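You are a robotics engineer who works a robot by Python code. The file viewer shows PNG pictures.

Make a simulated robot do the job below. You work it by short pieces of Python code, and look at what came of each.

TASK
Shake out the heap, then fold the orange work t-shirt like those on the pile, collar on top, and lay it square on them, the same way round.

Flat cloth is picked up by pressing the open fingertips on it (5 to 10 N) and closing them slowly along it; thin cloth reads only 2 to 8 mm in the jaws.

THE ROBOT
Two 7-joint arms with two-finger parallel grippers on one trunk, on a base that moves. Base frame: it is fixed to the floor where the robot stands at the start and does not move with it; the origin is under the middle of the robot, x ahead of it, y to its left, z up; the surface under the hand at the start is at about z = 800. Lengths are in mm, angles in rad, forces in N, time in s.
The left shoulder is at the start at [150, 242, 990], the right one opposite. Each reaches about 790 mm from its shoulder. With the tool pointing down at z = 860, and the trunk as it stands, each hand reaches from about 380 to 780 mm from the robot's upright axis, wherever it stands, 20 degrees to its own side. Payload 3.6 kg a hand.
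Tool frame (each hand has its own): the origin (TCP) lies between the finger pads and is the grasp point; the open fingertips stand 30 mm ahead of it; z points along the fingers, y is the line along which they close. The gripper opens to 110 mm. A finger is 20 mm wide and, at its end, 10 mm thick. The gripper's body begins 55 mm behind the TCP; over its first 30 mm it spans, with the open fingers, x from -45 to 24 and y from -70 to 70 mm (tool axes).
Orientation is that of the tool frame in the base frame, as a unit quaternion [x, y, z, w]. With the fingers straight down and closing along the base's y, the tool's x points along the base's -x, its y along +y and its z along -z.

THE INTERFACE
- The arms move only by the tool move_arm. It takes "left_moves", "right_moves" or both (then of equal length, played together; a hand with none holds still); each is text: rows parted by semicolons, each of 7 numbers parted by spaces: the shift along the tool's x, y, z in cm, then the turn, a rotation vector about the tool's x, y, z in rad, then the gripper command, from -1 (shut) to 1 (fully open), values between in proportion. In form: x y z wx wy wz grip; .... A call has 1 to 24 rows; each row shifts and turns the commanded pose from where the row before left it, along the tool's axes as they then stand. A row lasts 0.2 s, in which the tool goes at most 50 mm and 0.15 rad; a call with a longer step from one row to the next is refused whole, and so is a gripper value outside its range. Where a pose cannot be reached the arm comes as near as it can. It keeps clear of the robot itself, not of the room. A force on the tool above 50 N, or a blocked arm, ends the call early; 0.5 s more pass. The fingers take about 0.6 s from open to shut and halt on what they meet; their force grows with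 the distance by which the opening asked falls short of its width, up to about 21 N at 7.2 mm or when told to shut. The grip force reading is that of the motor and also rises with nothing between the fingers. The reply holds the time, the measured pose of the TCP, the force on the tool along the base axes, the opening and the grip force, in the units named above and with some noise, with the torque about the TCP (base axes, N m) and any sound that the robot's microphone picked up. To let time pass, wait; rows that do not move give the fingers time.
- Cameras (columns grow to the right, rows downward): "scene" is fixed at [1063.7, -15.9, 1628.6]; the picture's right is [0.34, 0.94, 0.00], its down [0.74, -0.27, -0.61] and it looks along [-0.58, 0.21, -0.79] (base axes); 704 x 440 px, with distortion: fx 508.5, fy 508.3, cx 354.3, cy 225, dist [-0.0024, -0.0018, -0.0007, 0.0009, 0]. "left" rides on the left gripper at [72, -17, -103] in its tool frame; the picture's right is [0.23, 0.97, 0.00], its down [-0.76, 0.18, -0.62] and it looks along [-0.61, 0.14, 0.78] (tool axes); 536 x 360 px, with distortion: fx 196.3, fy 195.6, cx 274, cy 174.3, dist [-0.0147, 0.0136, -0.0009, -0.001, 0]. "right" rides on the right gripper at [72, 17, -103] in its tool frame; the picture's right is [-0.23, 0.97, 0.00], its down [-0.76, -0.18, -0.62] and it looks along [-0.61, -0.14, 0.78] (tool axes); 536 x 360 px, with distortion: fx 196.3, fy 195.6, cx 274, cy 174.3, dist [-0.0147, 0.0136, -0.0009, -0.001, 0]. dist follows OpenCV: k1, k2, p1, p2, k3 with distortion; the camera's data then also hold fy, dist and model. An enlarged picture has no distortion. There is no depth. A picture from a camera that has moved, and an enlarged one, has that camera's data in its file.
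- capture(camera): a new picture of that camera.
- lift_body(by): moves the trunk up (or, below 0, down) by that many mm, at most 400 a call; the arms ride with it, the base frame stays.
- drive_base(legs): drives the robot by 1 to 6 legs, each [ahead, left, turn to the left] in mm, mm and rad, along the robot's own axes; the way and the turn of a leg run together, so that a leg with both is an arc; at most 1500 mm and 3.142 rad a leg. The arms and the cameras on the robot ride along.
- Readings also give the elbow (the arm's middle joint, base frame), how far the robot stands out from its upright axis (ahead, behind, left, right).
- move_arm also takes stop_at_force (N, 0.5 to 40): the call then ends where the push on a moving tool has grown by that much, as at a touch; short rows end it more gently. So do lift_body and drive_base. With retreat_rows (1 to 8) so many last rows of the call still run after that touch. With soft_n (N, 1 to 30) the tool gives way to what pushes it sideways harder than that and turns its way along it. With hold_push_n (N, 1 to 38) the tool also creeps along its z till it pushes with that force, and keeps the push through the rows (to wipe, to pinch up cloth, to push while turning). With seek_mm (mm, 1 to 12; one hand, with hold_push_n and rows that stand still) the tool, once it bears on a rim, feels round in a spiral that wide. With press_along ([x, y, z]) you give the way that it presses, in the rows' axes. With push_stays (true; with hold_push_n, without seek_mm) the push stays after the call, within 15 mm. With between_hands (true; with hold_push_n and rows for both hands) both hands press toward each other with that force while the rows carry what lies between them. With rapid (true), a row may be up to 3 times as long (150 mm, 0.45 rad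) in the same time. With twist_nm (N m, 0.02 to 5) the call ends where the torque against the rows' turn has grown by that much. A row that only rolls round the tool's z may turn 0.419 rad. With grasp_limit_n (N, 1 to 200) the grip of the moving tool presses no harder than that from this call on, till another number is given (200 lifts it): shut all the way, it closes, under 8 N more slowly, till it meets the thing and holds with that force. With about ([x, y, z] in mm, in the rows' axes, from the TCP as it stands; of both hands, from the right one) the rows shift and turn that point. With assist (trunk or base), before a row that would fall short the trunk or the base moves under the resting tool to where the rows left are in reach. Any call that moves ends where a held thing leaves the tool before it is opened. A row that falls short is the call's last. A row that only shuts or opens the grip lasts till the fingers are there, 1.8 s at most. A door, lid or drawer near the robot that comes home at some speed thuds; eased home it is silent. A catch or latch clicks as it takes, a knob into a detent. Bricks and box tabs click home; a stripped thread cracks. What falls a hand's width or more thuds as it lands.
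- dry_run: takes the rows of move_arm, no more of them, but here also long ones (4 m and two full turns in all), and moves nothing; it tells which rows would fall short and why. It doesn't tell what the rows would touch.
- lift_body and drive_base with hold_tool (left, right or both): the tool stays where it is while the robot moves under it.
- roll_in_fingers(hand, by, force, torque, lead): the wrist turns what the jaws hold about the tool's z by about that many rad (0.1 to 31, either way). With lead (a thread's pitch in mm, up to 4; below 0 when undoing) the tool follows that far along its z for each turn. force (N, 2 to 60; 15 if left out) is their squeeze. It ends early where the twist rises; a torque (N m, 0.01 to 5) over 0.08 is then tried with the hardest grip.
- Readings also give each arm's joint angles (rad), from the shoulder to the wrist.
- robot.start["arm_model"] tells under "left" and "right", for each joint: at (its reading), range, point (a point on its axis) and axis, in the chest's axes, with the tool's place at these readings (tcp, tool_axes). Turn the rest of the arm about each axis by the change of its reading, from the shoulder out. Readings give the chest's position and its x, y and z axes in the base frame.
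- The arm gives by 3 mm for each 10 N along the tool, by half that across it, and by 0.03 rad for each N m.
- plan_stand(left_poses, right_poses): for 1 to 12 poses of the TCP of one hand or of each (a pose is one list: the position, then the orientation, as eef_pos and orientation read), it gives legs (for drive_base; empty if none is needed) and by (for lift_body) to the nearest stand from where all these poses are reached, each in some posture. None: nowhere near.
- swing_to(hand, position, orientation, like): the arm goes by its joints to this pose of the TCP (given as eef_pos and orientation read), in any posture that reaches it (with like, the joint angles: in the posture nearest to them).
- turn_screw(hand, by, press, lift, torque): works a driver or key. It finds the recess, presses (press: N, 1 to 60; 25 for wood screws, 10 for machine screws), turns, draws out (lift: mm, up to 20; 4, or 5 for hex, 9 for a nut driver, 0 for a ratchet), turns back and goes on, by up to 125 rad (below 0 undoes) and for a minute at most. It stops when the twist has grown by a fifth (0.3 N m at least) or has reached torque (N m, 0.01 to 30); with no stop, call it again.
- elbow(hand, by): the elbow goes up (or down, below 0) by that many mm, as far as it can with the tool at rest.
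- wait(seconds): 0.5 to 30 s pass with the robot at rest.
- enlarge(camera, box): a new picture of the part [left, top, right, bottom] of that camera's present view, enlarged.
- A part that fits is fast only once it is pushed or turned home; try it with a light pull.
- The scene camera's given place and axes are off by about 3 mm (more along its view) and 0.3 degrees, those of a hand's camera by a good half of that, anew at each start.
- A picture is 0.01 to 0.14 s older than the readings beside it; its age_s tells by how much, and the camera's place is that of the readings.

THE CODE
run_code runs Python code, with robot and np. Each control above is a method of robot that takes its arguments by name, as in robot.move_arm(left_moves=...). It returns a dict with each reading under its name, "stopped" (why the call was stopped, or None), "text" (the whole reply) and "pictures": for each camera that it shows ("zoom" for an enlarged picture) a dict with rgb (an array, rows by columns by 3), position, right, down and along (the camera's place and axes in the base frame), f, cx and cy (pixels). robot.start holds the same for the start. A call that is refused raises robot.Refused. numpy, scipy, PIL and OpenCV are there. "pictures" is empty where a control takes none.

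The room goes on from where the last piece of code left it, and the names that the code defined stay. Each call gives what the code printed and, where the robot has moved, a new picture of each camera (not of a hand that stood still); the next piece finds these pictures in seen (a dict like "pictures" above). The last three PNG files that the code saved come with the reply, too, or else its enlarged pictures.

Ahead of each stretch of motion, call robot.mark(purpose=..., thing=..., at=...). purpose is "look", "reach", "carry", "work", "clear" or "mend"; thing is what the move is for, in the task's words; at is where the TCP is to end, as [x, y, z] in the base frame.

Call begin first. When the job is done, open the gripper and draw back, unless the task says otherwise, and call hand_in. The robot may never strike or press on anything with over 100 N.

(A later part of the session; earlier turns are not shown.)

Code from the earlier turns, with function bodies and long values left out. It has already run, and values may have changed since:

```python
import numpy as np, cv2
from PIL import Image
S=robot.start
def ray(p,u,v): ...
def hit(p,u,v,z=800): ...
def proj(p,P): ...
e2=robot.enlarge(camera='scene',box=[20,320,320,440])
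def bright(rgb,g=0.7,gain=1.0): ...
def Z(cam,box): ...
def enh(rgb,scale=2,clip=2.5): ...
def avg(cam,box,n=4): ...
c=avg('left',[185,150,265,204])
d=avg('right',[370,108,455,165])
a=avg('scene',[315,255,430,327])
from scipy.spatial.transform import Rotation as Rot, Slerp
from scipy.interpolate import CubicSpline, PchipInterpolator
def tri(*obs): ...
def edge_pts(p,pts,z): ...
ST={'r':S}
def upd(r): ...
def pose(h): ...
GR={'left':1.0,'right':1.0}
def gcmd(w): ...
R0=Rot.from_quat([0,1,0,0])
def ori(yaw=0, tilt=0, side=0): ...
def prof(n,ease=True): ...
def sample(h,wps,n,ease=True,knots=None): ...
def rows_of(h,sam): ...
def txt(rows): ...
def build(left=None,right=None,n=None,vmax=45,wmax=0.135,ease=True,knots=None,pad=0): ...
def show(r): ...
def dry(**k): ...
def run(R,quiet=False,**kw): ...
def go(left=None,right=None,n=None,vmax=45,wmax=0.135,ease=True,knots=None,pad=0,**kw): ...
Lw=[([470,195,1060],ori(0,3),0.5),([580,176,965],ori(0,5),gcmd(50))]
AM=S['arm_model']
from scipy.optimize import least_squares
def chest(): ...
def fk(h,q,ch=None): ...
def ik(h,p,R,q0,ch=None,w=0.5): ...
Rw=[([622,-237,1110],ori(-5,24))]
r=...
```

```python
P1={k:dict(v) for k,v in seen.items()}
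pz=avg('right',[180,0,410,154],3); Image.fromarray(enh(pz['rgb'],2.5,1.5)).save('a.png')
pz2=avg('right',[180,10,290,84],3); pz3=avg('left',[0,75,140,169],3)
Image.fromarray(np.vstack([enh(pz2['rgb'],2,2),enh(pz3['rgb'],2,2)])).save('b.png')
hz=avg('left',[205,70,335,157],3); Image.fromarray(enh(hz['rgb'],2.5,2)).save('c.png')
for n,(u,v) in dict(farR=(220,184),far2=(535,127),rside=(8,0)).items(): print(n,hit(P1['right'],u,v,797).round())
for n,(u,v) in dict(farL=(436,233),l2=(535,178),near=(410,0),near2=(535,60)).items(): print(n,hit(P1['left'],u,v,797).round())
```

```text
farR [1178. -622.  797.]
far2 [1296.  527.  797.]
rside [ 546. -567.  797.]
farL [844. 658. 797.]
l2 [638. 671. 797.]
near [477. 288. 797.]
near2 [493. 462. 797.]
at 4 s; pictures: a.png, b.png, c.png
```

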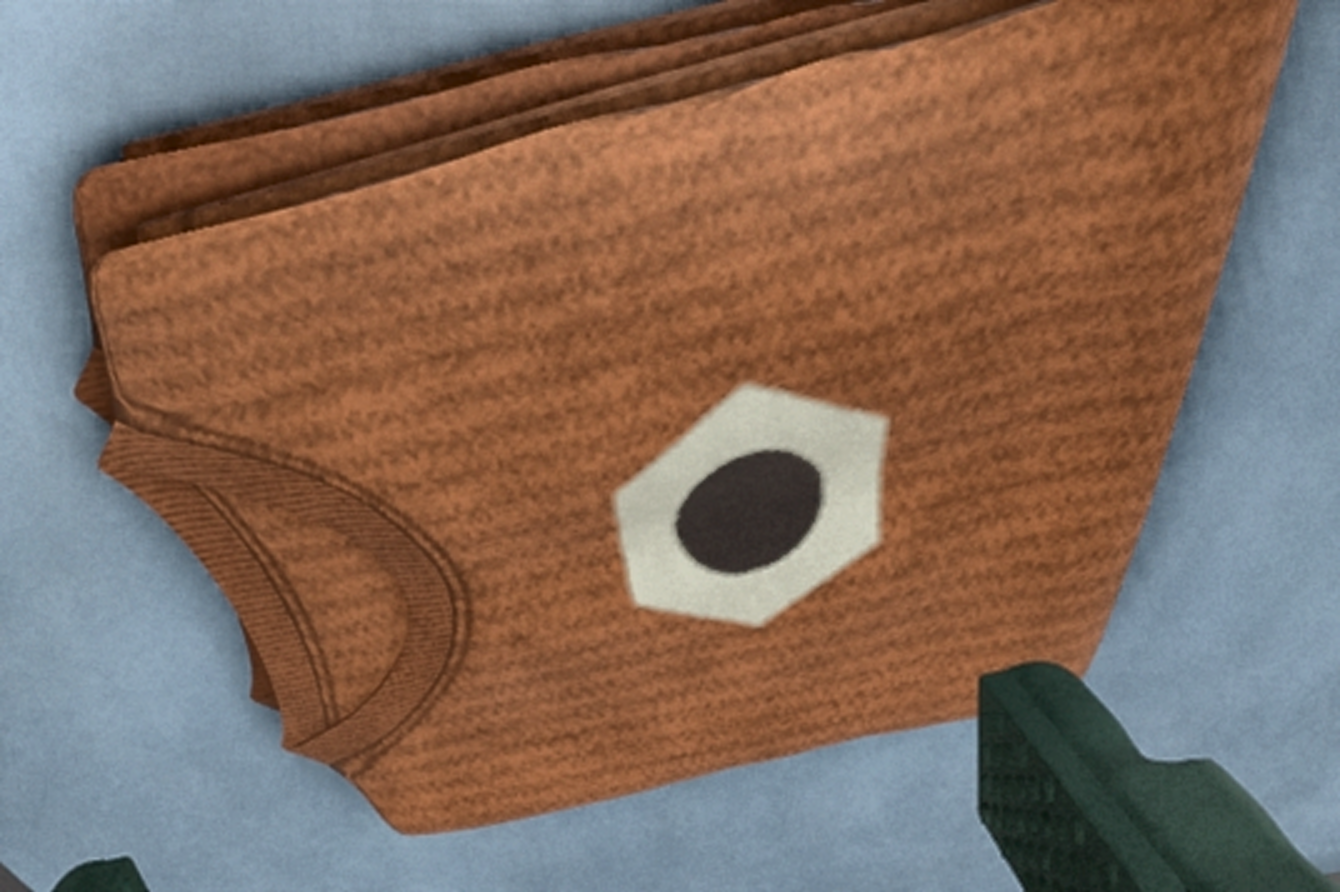

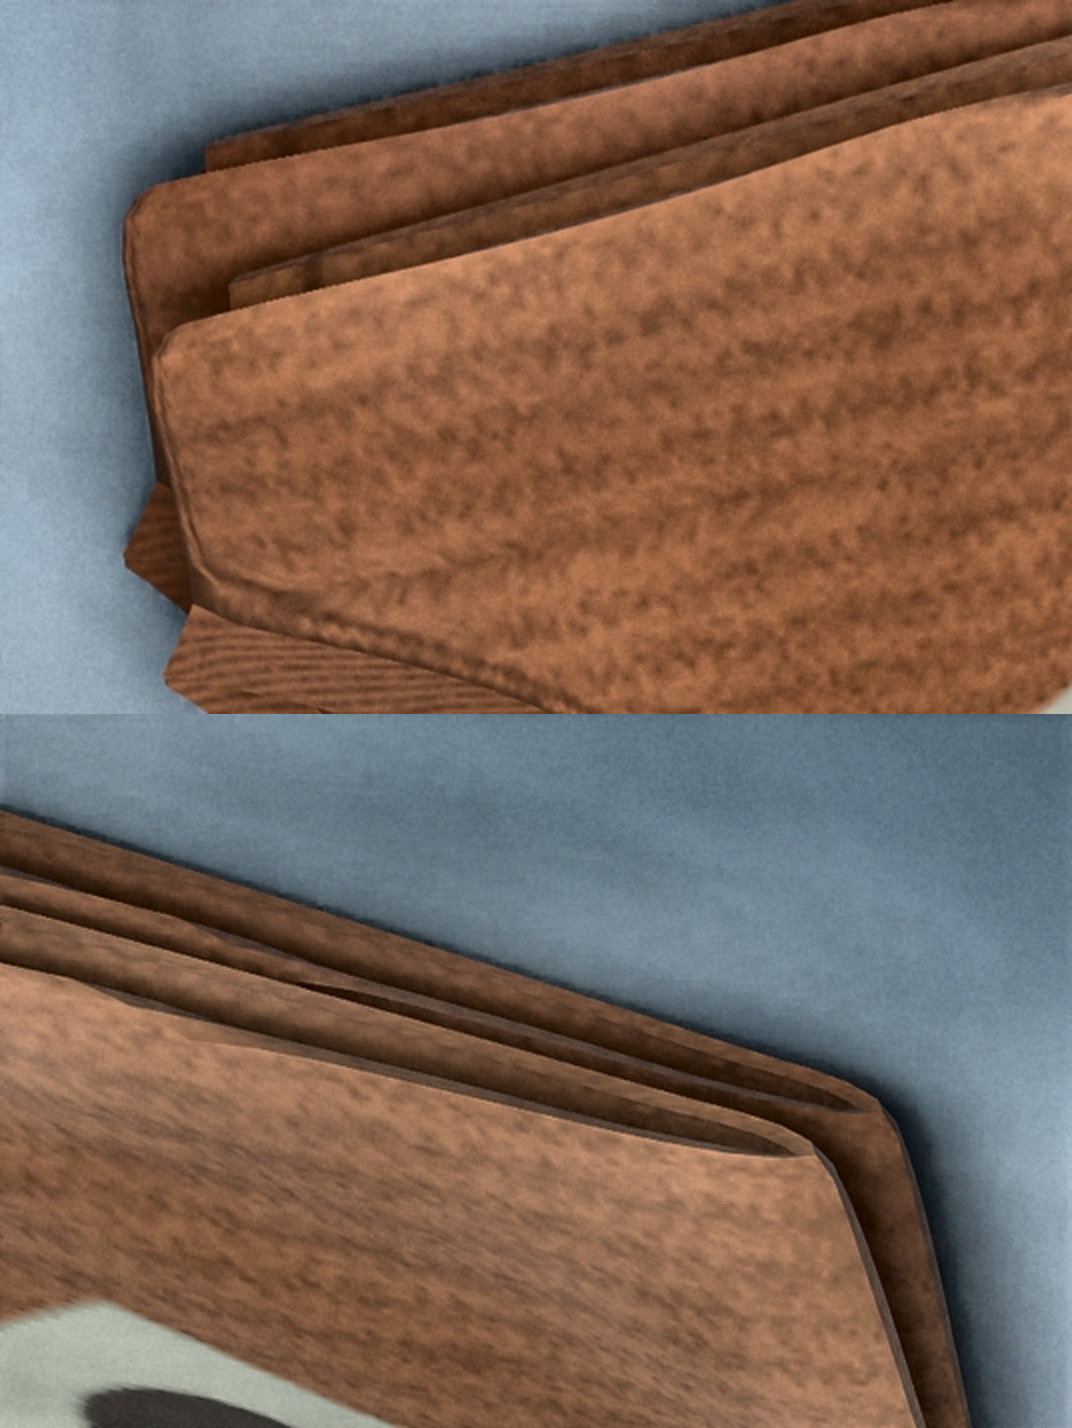

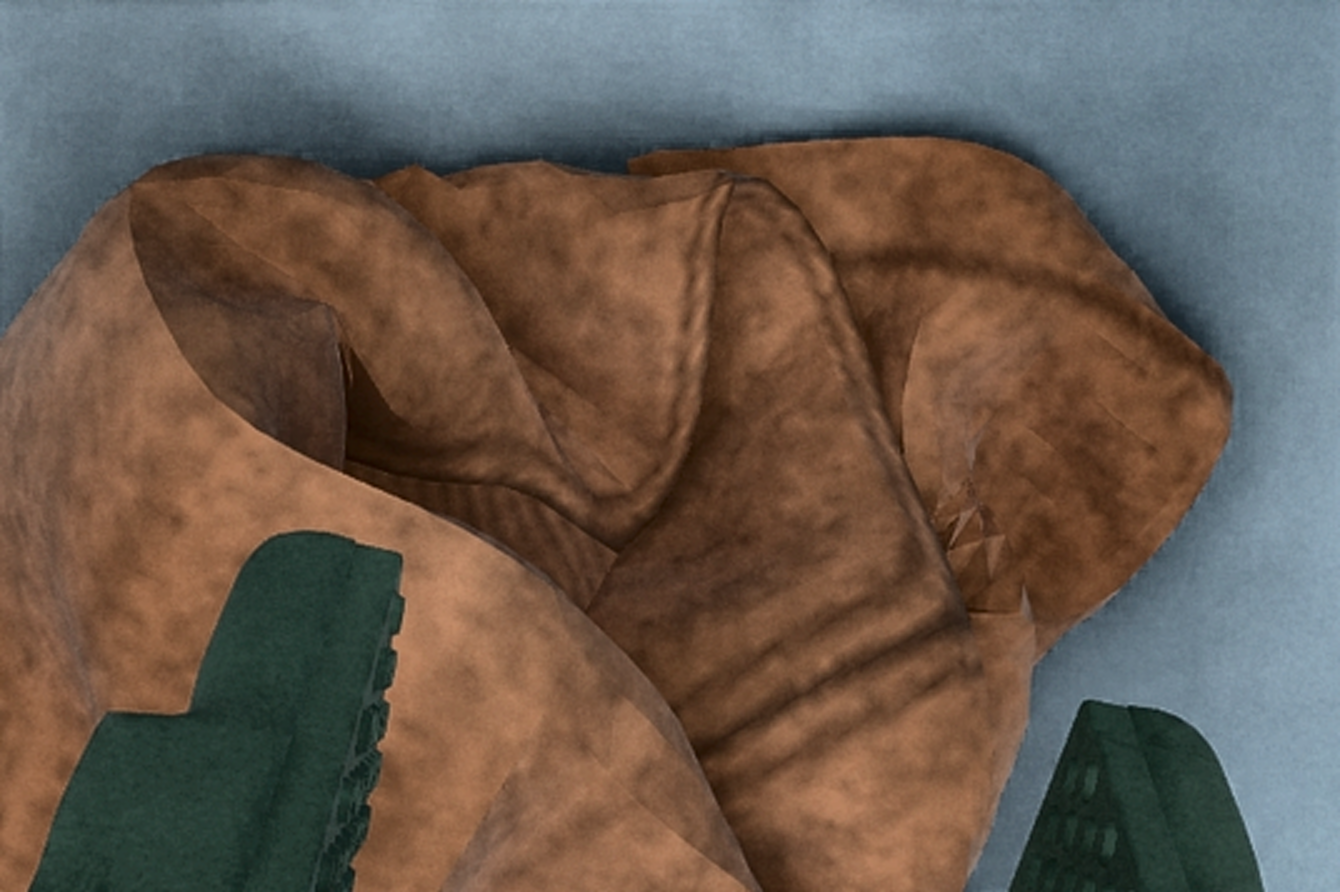

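```python
s2=e2['pictures']['zoom']
print('hex',tri((pz,748/2.5,382/2.5),(s2,371,396),(pz3,98/2,(1299-714)/2)))
print('hex2',tri((pz,888/2.5,418/2.5),(s2,447,419)))
print('nearL',tri((s2,572,230),(pz3,822/2,(1155-714)/2)))
print('nearR',tri((s2,90,340),(pz,100/2.5,258/2.5)))
print('collar',tri((s2,58,425),(pz,116/2.5,422/2.5)))
for zt in (825,830):
  print(zt,{n:hit(pz,u/2.5,v/2.5,zt).round() for n,(u,v) in dict(nearR=(100,258),col1=(116,422),col1t=(98,466),col2t=(284,746),col2=(346,776),farR=(398,833),farL=(1078,690),edgeL=(1295,0),e_far=(975,716),neck=(455,610),hexc=(749,511)).items()})
print('shoulder',tri((c,797/2.5,205/2.5),(d,628/2.5,287/2.5),(hz,738/2.5,174/2.5)))
print('collarseam',tri((c,716/2.5,470/2.5),(hz,620/2.5,552/2.5)))
print('peak',tri((c,326/2.5,270/2.5),(hz,133/2.5,187/2.5)))
print('wr',tri((c,975/2.5,535/2.5),(hz,962/2.5,622/2.5),(d,1025/2.5,615/2.5)))
print('left bump',tri((c,560/2.5,180/2.5),(hz,415/2.5,166/2.5)),tri((c,650/2.5,180/2.5),(hz,540/2.5,161/2.5)))
print('slv',tri((c,725/2.5,173/2.5),(hz,630/2.5,160/2.5)))
def ortho(p,x0,x1,y0,y1,z,res=1.0,img=None):
    # view from above as the robot sees it: up = +x, left = +y
    xs=np.arange(x1,x0,-res); ys=np.arange(y1,y0,-res)
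    X,Y=np.meshgrid(xs,ys,indexing='ij'); D=np.stack([X,Y,np.full_like(X,z)],-1)-np.array(p['position'])
    zc=D@np.array(p['along']); x=D@np.array(p['right'])/zc; y=D@np.array(p['down'])/zc
    if p.get('dist') is not None:
        k1,k2,p1,p2,k3=p['dist']; r2=x*x+y*y; f=1+k1*r2+k2*r2*r2
        x,y=x*f+2*p1*x*y+p2*(r2+2*x*x), y*f+p1*(r2+2*y*y)+2*p2*x*y
    u=x*p['f']+p['cx']; v=y*p.get('fy',p['f'])+p['cy']; u[zc<=1]=-10
    return cv2.remap(p['rgb'] if img is None else img,u.astype(np.float32),v.astype(np.float32),cv2.INTER_LINEAR)
def grid(im,x0,x1,y0,y1,res,step=50):
    im=im.copy(); ov=im.copy()
    for x in range(int(np.ceil(x0/step)*step),int(x1)+1,step):
        v=int(round((x1-x)/res)); cv2.line(ov,(0,v),(im.shape[1],v),(255,255,255),1)
    for y in range(int(np.ceil(y0/step)*step),int(y1)+1,step):
        u=int(round((y1-y)/res)); cv2.line(ov,(u,0),(u,im.shape[0]),(255,255,255),1)
    im=cv2.addWeighted(im,0.75,ov,0.25,0)
    for x in range(int(np.ceil(x0/step)*step),int(x1)+1,step): cv2.putText(im,str(x),(2,int((x1-x)/res)-2),0,0.42,(255,255,0),1)
    for y in range(int(np.ceil(y0/step)*step),int(y1)+1,step): cv2.putText(im,str(y),(int((y1-y)/res)+2,12),0,0.42,(255,255,0),1)
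    return im
B=(620,1020,-430,10)
Image.fromarray(grid(ortho(pz,*B,828,0.4),*B,0.4)).save('a.png')
```

```text
hex (array([ 761.3, -187.3,  832.3]), [2.4, 3.1, 2.0])
hex2 (array([ 790.6, -144.6,  831.5]), [2.4, 2.4])
nearL (array([694.2, -39. , 826.8]), [3.4, 3.4])
nearR (array([ 660. , -358.2,  828.8]), [4.2, 4.2])
collar (array([ 706.5, -384.2,  821.2]), [1.2, 1.2])
825 {'nearR': array([ 661., -355.,  825.]), 'col1': array([ 704., -381.,  825.]), 'col1t': array([ 715., -396.,  825.]), 'col2t': array([ 859., -406.,  825.]), 'col2': array([ 888., -390.,  825.]), 'farR': array([ 937., -386.,  825.]), 'farL': array([968., -62., 825.]), 'edgeL': array([712., -34., 825.]), 'e_far': array([ 967., -108.,  825.]), 'neck': array([ 817., -309.,  825.]), 'hexc': array([ 815., -192.,  825.])}
830 {'nearR': array([ 659., -353.,  830.]), 'col1': array([ 701., -379.,  830.]), 'col1t': array([ 712., -393.,  830.]), 'col2t': array([ 854., -404.,  830.]), 'col2': array([ 883., -388.,  830.]), 'farR': array([ 931., -384.,  830.]), 'farL': array([962., -64., 830.]), 'edgeL': array([709., -37., 830.]), 'e_far': array([ 960., -109.,  830.]), 'neck': array([ 812., -307.,  830.]), 'hexc': array([ 810., -192.,  830.])}
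shoulder (array([583.8, 175.5, 810.4]), [1.8, 0.9, 2.1])
collarseam (array([623.2, 170.4, 834.3]), [2.2, 2.2])
peak (array([590.6, 110.2, 840.4]), [1.7, 1.7])
wr (array([621.2, 213. , 838.7]), [1.9, 3.0, 1.4])
left bump (array([595.7, 136.5, 800.9]), [1.8, 1.8]) (array([589.8, 151.6, 804.7]), [2.2, 2.2])
slv (array([588.2, 162.7, 801.2]), [2.1, 2.1])
at 4 s; pictures: a.png
```

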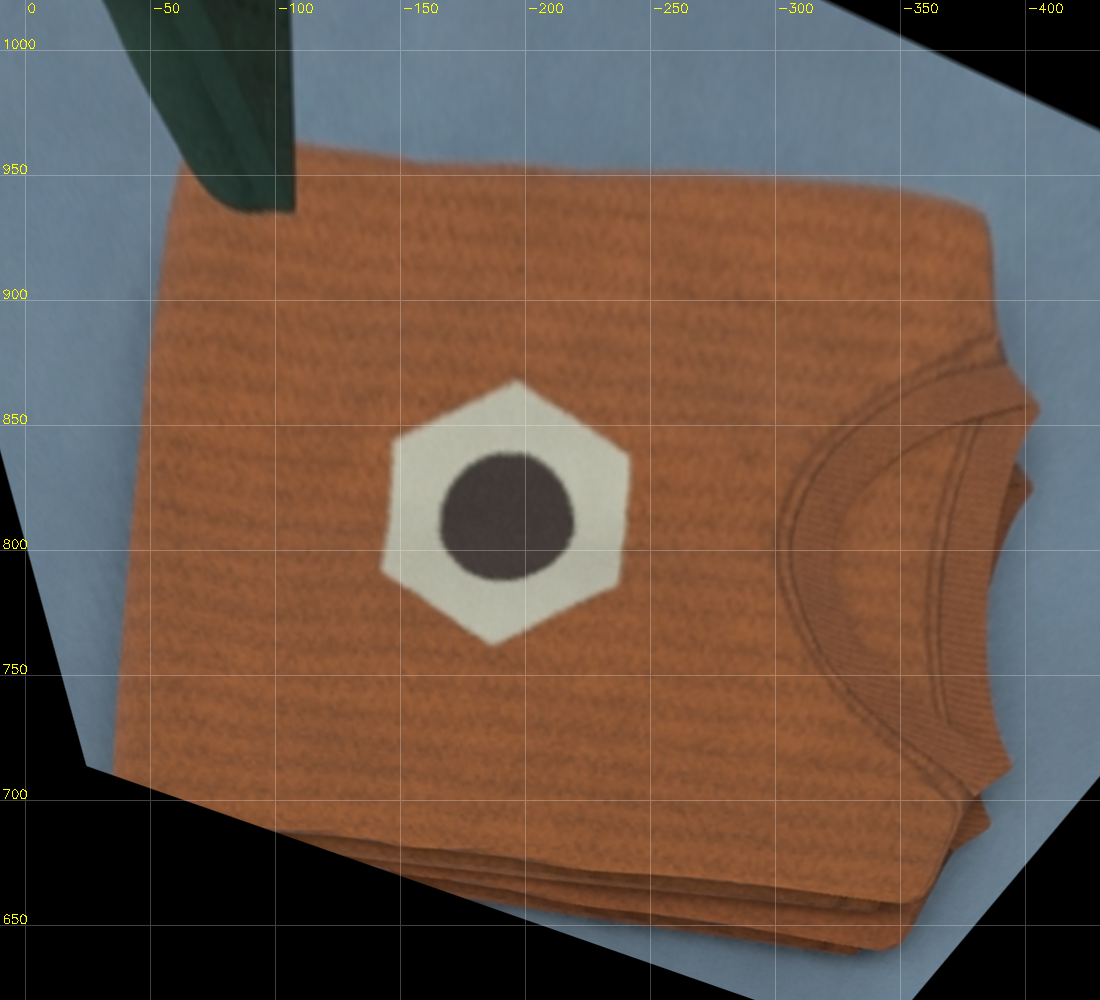

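```python
robot.mark(purpose='reach',thing='shoulder of the orange t-shirt in the heap',at=[593,175,835])
r=go(left=[([588,175,890],ori(0,8),gcmd(46)),([593,175,836],ori(0,10),gcmd(46))],vmax=30)
hz=avg('left',[190,85,360,199],2); Image.fromarray(enh(hz['rgb'],2,2)).save('c.png')
```

```text
t=5.5 stopped=None
 left p=[592.7 175.7 836.9] z=[ 0.17 -0.   -0.98] y=[0. 1. 0.] F=[-0.3  0.   3.8] w=46.1 gf=0.2 q=[ 2.01  0.7  -1.55  1.81 -2.26  1.87 -2.63]
 right p=[ 620.9 -237.1 1110.2] z=[ 0.4  -0.03 -0.91] y=[0.09 1.   0.  ] F=[-0.1  0.2  0. ] w=110.0 gf=0.1 q=[ 2.74  0.65 -1.82  1.43 -1.95  1.99 -2.96]
 base [-0.5, 2.6, 0.001] chest [131.4, -0.3, 997.5] trunk [-110.0, 653.0] 
 left joints allow a turn about the tool's z of: [0.524, -5.934]
at 6 s; pictures: scene, left, c.png
```

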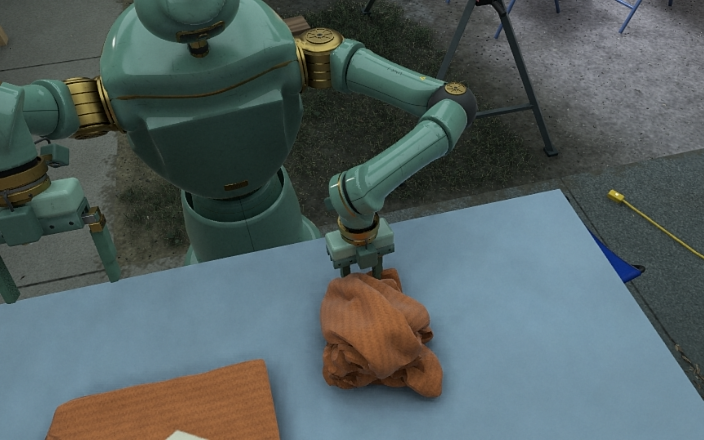

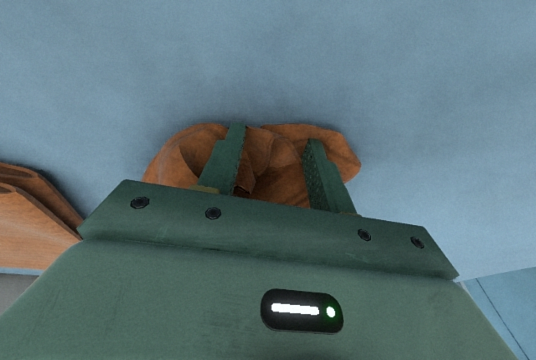

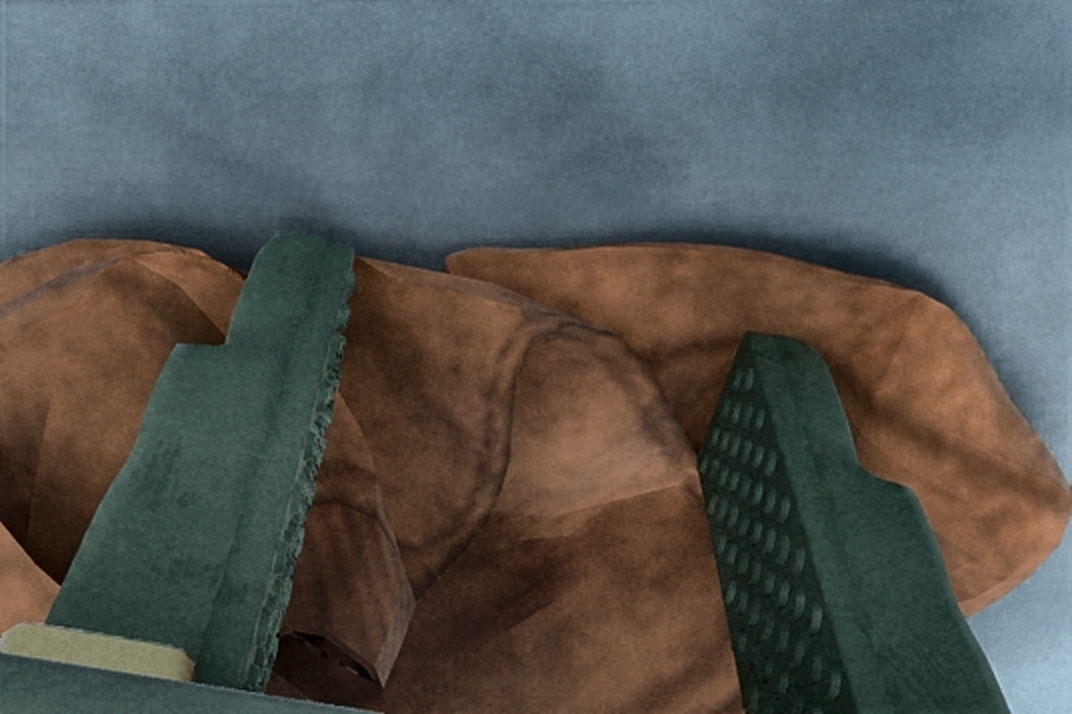

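```python
def close_rows(w0,step=6,extra=2):
    ws=list(np.arange(w0-step,5,-step))+[0]*(1+extra)
    return np.array([np.r_[np.zeros(6),gcmd(w)] for w in ws])
robot.mark(purpose='reach',thing='shoulder of the orange t-shirt in the heap',at=[593,175,836])
r=run({'left':close_rows(46)})
hz=avg('left',[190,85,360,199],2); Image.fromarray(enh(hz['rgb'],2,2)).save('c.png')
```

```text
t=9.2 stopped=None
 left p=[592.2 175.6 837.1] z=[ 0.18  0.01 -0.98] y=[-0.    1.    0.01] F=[ 0.5 -0.6  4.6] w=6.9 gf=16.2 q=[ 2.01  0.7  -1.56  1.82 -2.26  1.87 -2.62]
 right p=[ 620.8 -237.1 1110.4] z=[ 0.4  -0.03 -0.91] y=[0.09 1.   0.  ] F=[0.2 0.4 0.1] w=110.0 gf=0.0 q=[ 2.74  0.64 -1.82  1.43 -1.95  1.99 -2.96]
 base [-0.5, 2.6, 0.001] chest [131.4, -0.2, 997.4] trunk [-110.0, 653.0] 
 left joints allow a turn about the tool's z of: [0.524, -5.934]
at 10 s; pictures: scene, left, c.png
```

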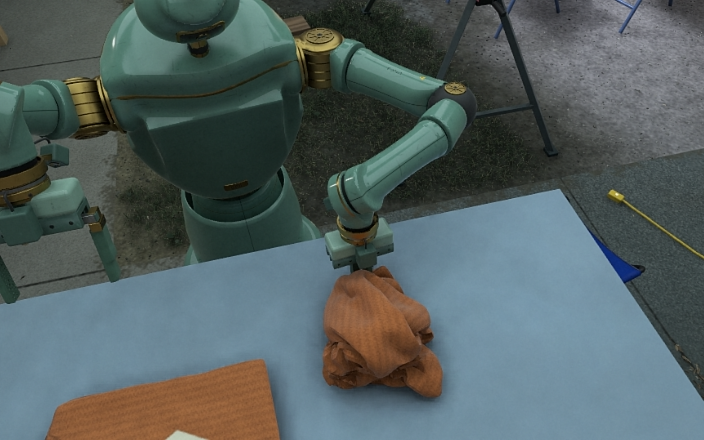

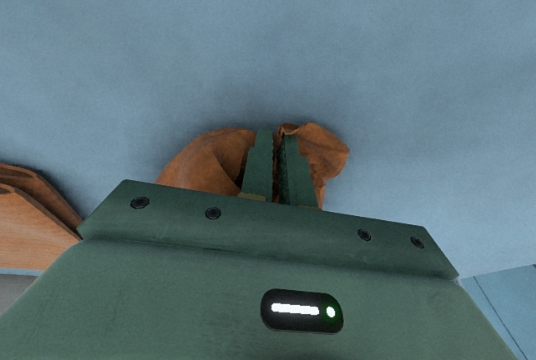

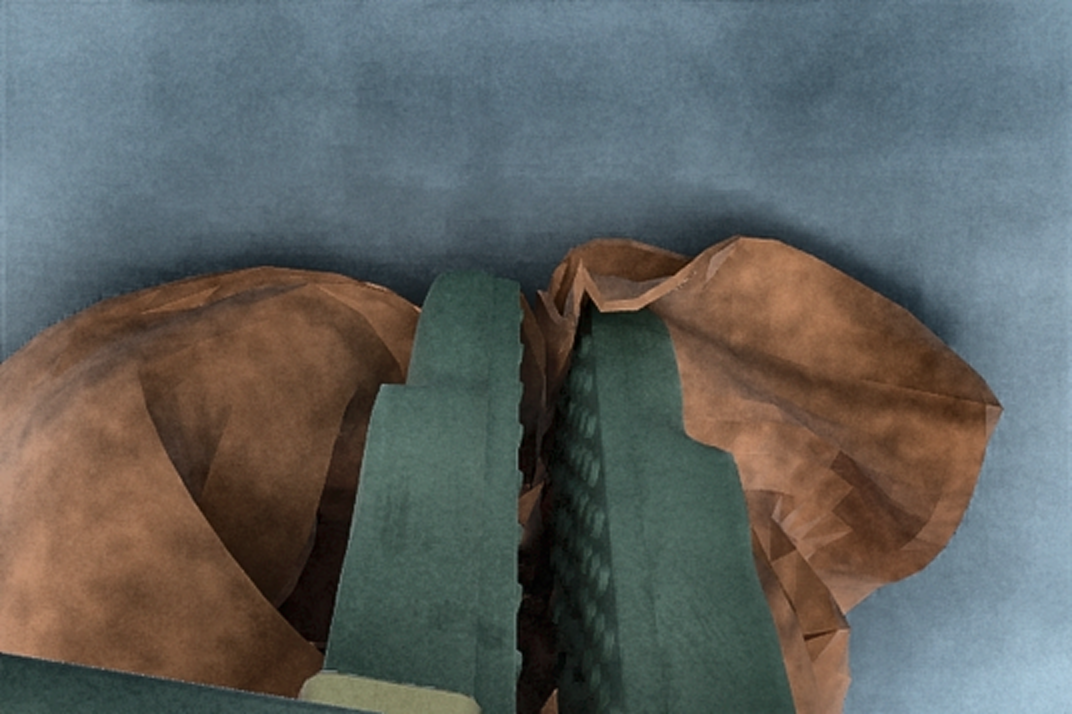

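```python
Lw=[([600,180,930],ori(0,14)),([630,200,1090],ori(0,28))]
r=robot.dry_run(left_moves=txt(build(left=Lw,vmax=35)['left'])); print(r['text'])
if 'every row' in r['text']:
    robot.mark(purpose='work',thing='shake out the heap (orange t-shirt)',at=[630,200,1490])
    r=go(left=Lw,vmax=35)
    if not r['stopped'] and r['left_grip_width']>1.5:
        r=upd(robot.lift_body(by=400)); show(r)
```

```text
every row is in reach
t=14.2 stopped=None
 left p=[ 631.4  200.9 1088.5] z=[ 0.46 -0.01 -0.89] y=[ 0.    1.   -0.01] F=[ 0.1  0.1 -0.5] w=6.6 gf=14.5 q=[ 2.5   0.64 -1.51  1.51 -2.21  2.06 -2.96]
 right p=[ 621.  -236.8 1110.2] z=[ 0.4  -0.03 -0.91] y=[0.09 1.   0.  ] F=[0.2 0.3 0. ] w=110.0 gf=0.0 q=[ 2.74  0.64 -1.82  1.43 -1.95  1.99 -2.96]
 base [-0.5, 2.6, 0.001] chest [132.0, 0.1, 996.8] trunk [-110.0, 653.0] 
 left joints allow a turn about the tool's z of: [0.175, -6.283]
t=16.6 stopped=None
 left p=[ 633.1  200.4 1237.8] z=[ 0.47  0.   -0.88] y=[0. 1. 0.] F=[-0.3  0.1 -0.8] w=6.6 gf=14.7 q=[ 2.4   0.49 -1.79  1.21 -1.95  1.78 -3.  ]
 right p=[ 594.1 -237.3 1291.7] z=[ 0.46 -0.04 -0.89] y=[0.09 1.   0.  ] F=[0.7 0.3 0. ] w=110.0 gf=0.0 q=[ 2.71  0.48 -2.16  1.22 -1.6   1.72 -3.01]
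 base [-0.4, 2.6, 0.001] chest [67.4, -0.0, 1149.4] trunk [-262.0, 501.0] 
 left hand out of reach, approached as far as the arm can: row 1 | the right hand was carried 27.0 mm aside
at 17 s; pictures: scene, right, left
```

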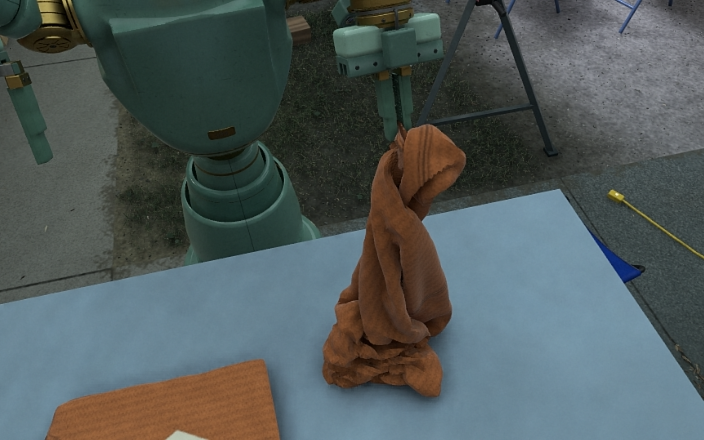

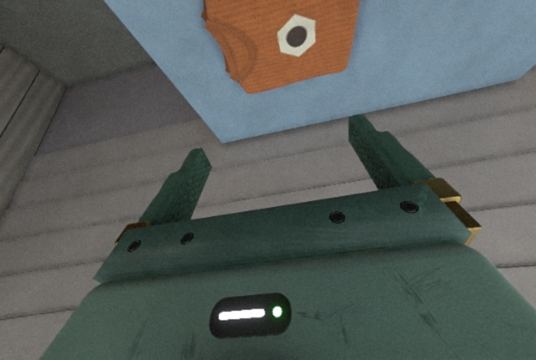

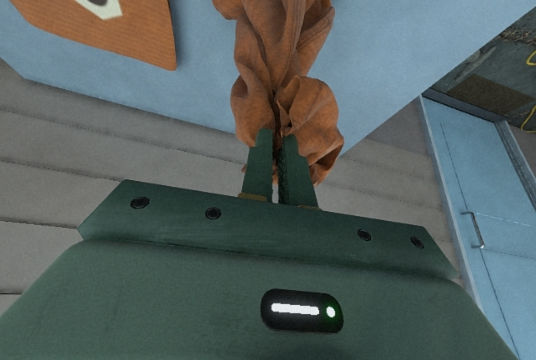

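```python
r=ST['r']; print(r['chest axes'], r['text'])
def oriT(yaw=0,tilt=0,roll=0):
    # heading and lean of the fingers, then a roll about them (roll + = as a yaw to the left when pointing down)
    return ori(yaw,tilt)*Rot.from_euler('z',-roll,degrees=True)
def chp(z,x,pitch,base=(0,0,0)):
    Rb=Rot.from_euler('z',base[2]); return np.array([base[0],base[1],0])+Rb.apply([x,0,z]),(Rb*Rot.from_euler('y',pitch,degrees=True)).as_matrix()
q=np.array(r['left_joint angles'])
for ch,p in ((None,[630,200,1330]),(chp(1450,0,0),[630,200,1650])):
  for yaw,tilt,roll in ((0,50,45),(0,60,90),(-20,70,90),(-20,80,90),(-20,80,180),(0,45,180)):
    s,e=ik('left',np.array(p),oriT(yaw,tilt,roll),q+np.r_[np.zeros(6),np.radians(roll)],ch); print(p,yaw,tilt,roll,s.round(2),round(e,1),fk('left',s,ch)[2][3].round())
```

```text
[[0.9829, 0.0, -0.1843], [0.0, 1.0, 0.0], [0.1843, 0.0, 0.9829]] time_s: 16.6
left_eef_pos: [633.1, 200.4, 1237.8]
left_orientation: [0.0, 0.971, 0.0, 0.241]
left_force: [-0.3, 0.1, -0.8]
left_torque: [0.02, 0.01, -0.03]
left_grip_width: 6.6
left_grasp_force: 14.7
left_joint angles: [2.395, 0.487, -1.792, 1.206, -1.948, 1.784, -2.998]
left_elbow: [321.0, 363.0, 1314.0]
left hand out of reach, approached as far as the arm can: row 1
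right_eef_pos: [594.1, -237.3, 1291.7]
right_orientation: [0.045, 0.971, -0.01, 0.236]
right_force: [0.7, 0.3, 0.0]
right_torque: [-0.03, 0.07, -0.02]
right_grip_width: 110.0
right_grasp_force: 0.0
right_joint angles: [2.712, 0.476, -2.164, 1.22, -1.604, 1.723, -3.011]
right_elbow: [265.2, -364.0, 1373.0]
trunk travel left (down, up): [-262.0, 501.0]
robot x, y, heading: [-0.4, 2.6, 0.001]
stands out: [660.0, 270.0, 430.0, 440.0]
chest position: [67.4, -0.0, 1149.4]
chest axes: [[0.9829, 0.0, -0.1843], [0.0, 1.0, 0.0], [0.1843, 0.0, 0.9829]]
the right hand was carried 27.0 mm aside
[630, 200, 1330] 0 50 45 [ 2.49  0.56 -1.71  1.36 -2.12  1.61 -2.02] 0.0 [ 296.  383. 1331.]
[630, 200, 1330] 0 60 90 [ 2.45  0.64 -1.66  1.54 -2.29  1.5  -1.06] 0.0 [ 293.  405. 1315.]
[630, 200, 1330] -20 70 90 [ 2.28  0.83 -1.49  1.65 -2.13  1.12 -1.22] 0.0 [ 287.  451. 1265.]
[630, 200, 1330] -20 80 90 [ 2.18  0.88 -1.42  1.76 -2.34  0.98 -1.02] 0.0 [ 285.  465. 1240.]
[630, 200, 1330] -20 80 180 [ 2.18  0.88 -1.42  1.76 -2.34  0.98  0.55] 0.0 [ 285.  465. 1240.]
[630, 200, 1330] 0 45 180 [ 2.51  0.51 -1.73  1.25 -2.05  1.67  0.24] 0.0 [ 299.  370. 1337.]
[630, 200, 1650] 0 50 45 [ 2.25  0.34 -1.75  0.88 -2.    1.51 -2.24] 0.0 [ 259.  320. 1637.]
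[630, 200, 1650] 0 60 90 [ 2.23  0.46 -1.72  1.14 -2.15  1.35 -1.2 ] 0.0 [ 252.  356. 1626.]
[630, 200, 1650] -20 70 90 [ 2.09  0.65 -1.53  1.28 -1.98  1.02 -1.41] 0.0 [ 250.  407. 1583.]
[630, 200, 1650] -20 80 90 [ 2.01  0.72 -1.49  1.42 -2.16  0.83 -1.18] 0.0 [ 248.  426. 1560.]
[630, 200, 1650] -20 80 180 [ 2.01  0.72 -1.49  1.42 -2.16  0.83  0.39] 0.0 [ 248.  426. 1560.]
[630, 200, 1650] 0 45 180 [ 2.25  0.26 -1.77  0.7  -1.94  1.61 -0.04] 0.0 [ 264.  294. 1639.]
at 17 s; pictures: none, as the robot has not moved
```

```python
Lw=[([640,210,1310],oriT(-5,48,35)),([650,220,1385],oriT(-10,66,65))]
Rw=[([590,-200,1170],oriT(25,50,-85)),([570,-140,1020],oriT(60,80,-180))]
R=build(left=Lw,right=Rw); print(len(R['left']))
r=dry(left=Lw,right=Rw,n=24,ease=False)
s,e=ik('right',np.array(Rw[-1][0]),Rw[-1][1],np.array(ST['r']['right_joint angles'])*np.r_[np.ones(6),0]); print(s,e,fk('right',s)[2].round())
```

```text
24
24 rows: every row is in reach
[ 1.202  0.997 -1.157  1.862 -1.069  0.365 -1.001] 0.007341184674841844 [[  86. -174. 1146.]
 [  86. -242. 1146.]
 [ 130. -320. 1119.]
 [ 256. -489. 1055.]
 [ 340. -442. 1049.]
 [ 476. -302. 1053.]
 [ 504. -255. 1044.]]
at 18 s; pictures: scene
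```

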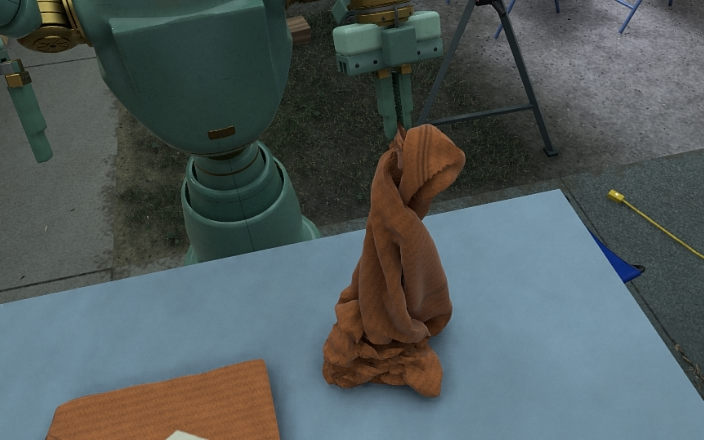

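```python
robot.mark(purpose='work',thing='shake out the heap (orange t-shirt)',at=[650,220,1685])
r=run(R)
if not r['stopped'] and r['left_grip_width']>1.5:
    r=upd(robot.lift_body(by=300)); show(r); print(r['chest axes'])
```

```text
t=23.2 stopped=None
 left p=[ 649.2  220.3 1386.4] z=[ 0.9  -0.17 -0.41] y=[-0.29  0.48 -0.83] F=[ 0.2  0.1 -1.2] w=6.4 gf=13.6 q=[ 2.36  0.66 -1.45  1.35 -2.2   1.39 -1.8 ]
 right p=[ 568.9 -138.9 1021.6] z=[ 0.49  0.85 -0.17] y=[ 0.87 -0.5  -0.  ] F=[ 0.5  0.6 -0.4] w=110.0 gf=0.1 q=[ 1.31  1.02 -1.3   1.87 -0.86  0.3  -1.13]
 base [-0.5, 2.6, 0.001] chest [66.5, 0.0, 1149.6] trunk [-262.0, 501.0] 
 left joints allow a turn about the tool's z of: [1.222, -5.061] | right joints allow a turn about the tool's z of: [5.934, -2.094]
t=27.7 stopped=None
 left p=[ 650.1  220.9 1686. ] z=[ 0.9  -0.16 -0.41] y=[-0.29  0.48 -0.83] F=[-0.1  0.1 -1.3] w=6.4 gf=14.0 q=[ 2.18  0.5  -1.54  1.01 -2.05  1.22 -1.92]
 right p=[ 569.7 -138.6 1320.9] z=[ 0.49  0.85 -0.17] y=[ 0.87 -0.5  -0.  ] F=[ 0.4  0.7 -0.4] w=110.0 gf=0.1 q=[ 1.02  0.82 -1.03  1.58 -1.11  0.56 -1.14]
 base [-0.5, 2.6, 0.001] chest [5.6, -0.0, 1448.0] trunk [-562.0, 201.0] 
 
[[0.9999, 0.0, -0.0135], [0.0, 1.0, 0.0001], [0.0135, -0.0001, 0.9999]]
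at 28 s; pictures: scene, right, left
```

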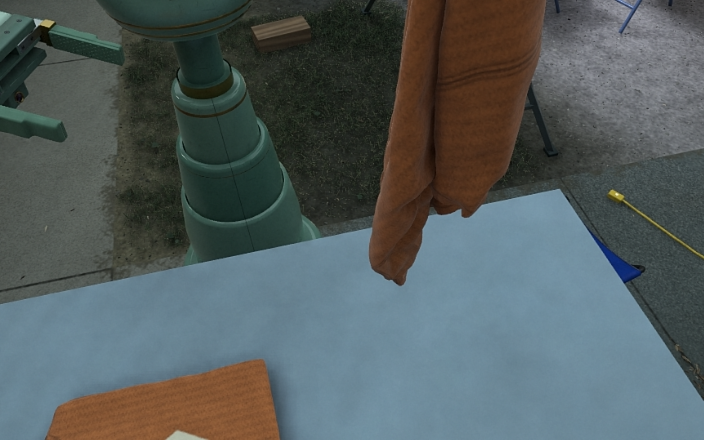

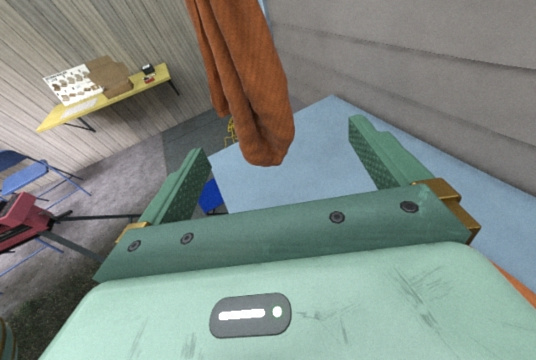

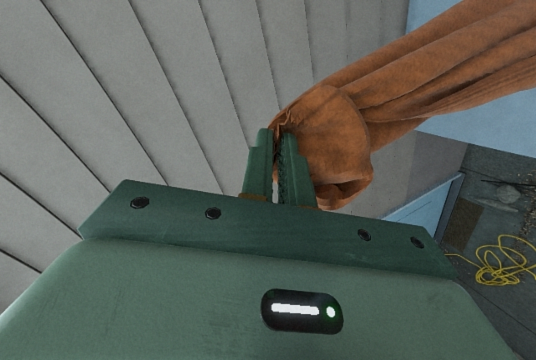

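```python
def tile(cam,boxes,n=2):
    return [avg(cam,b,n) for b in boxes]
a1=avg('scene',[350,0,580,144],2); a2=avg('scene',[330,144,560,288],2)
Image.fromarray(np.vstack([enh(a1['rgb'],1.6),enh(a2['rgb'],1.6)])).save('a.png')
b1=avg('right',[170,0,310,94],2); b2=avg('right',[170,85,310,179],2)
Image.fromarray(np.vstack([enh(b1['rgb'],2),enh(b2['rgb'],2)])).save('b.png')
c1=avg('left',[255,70,435,191],2); c2=avg('left',[356,0,536,121],2)
Image.fromarray(np.vstack([enh(c1['rgb'],2),enh(c2['rgb'],2)])).save('c.png')
print(tri((seen['scene'],397,284),(seen['right'],270,165)))
```

```text
(array([688. , 198.9, 959.2]), [18.8, 18.8])
at 29 s; pictures: a.png, b.png, c.png
```

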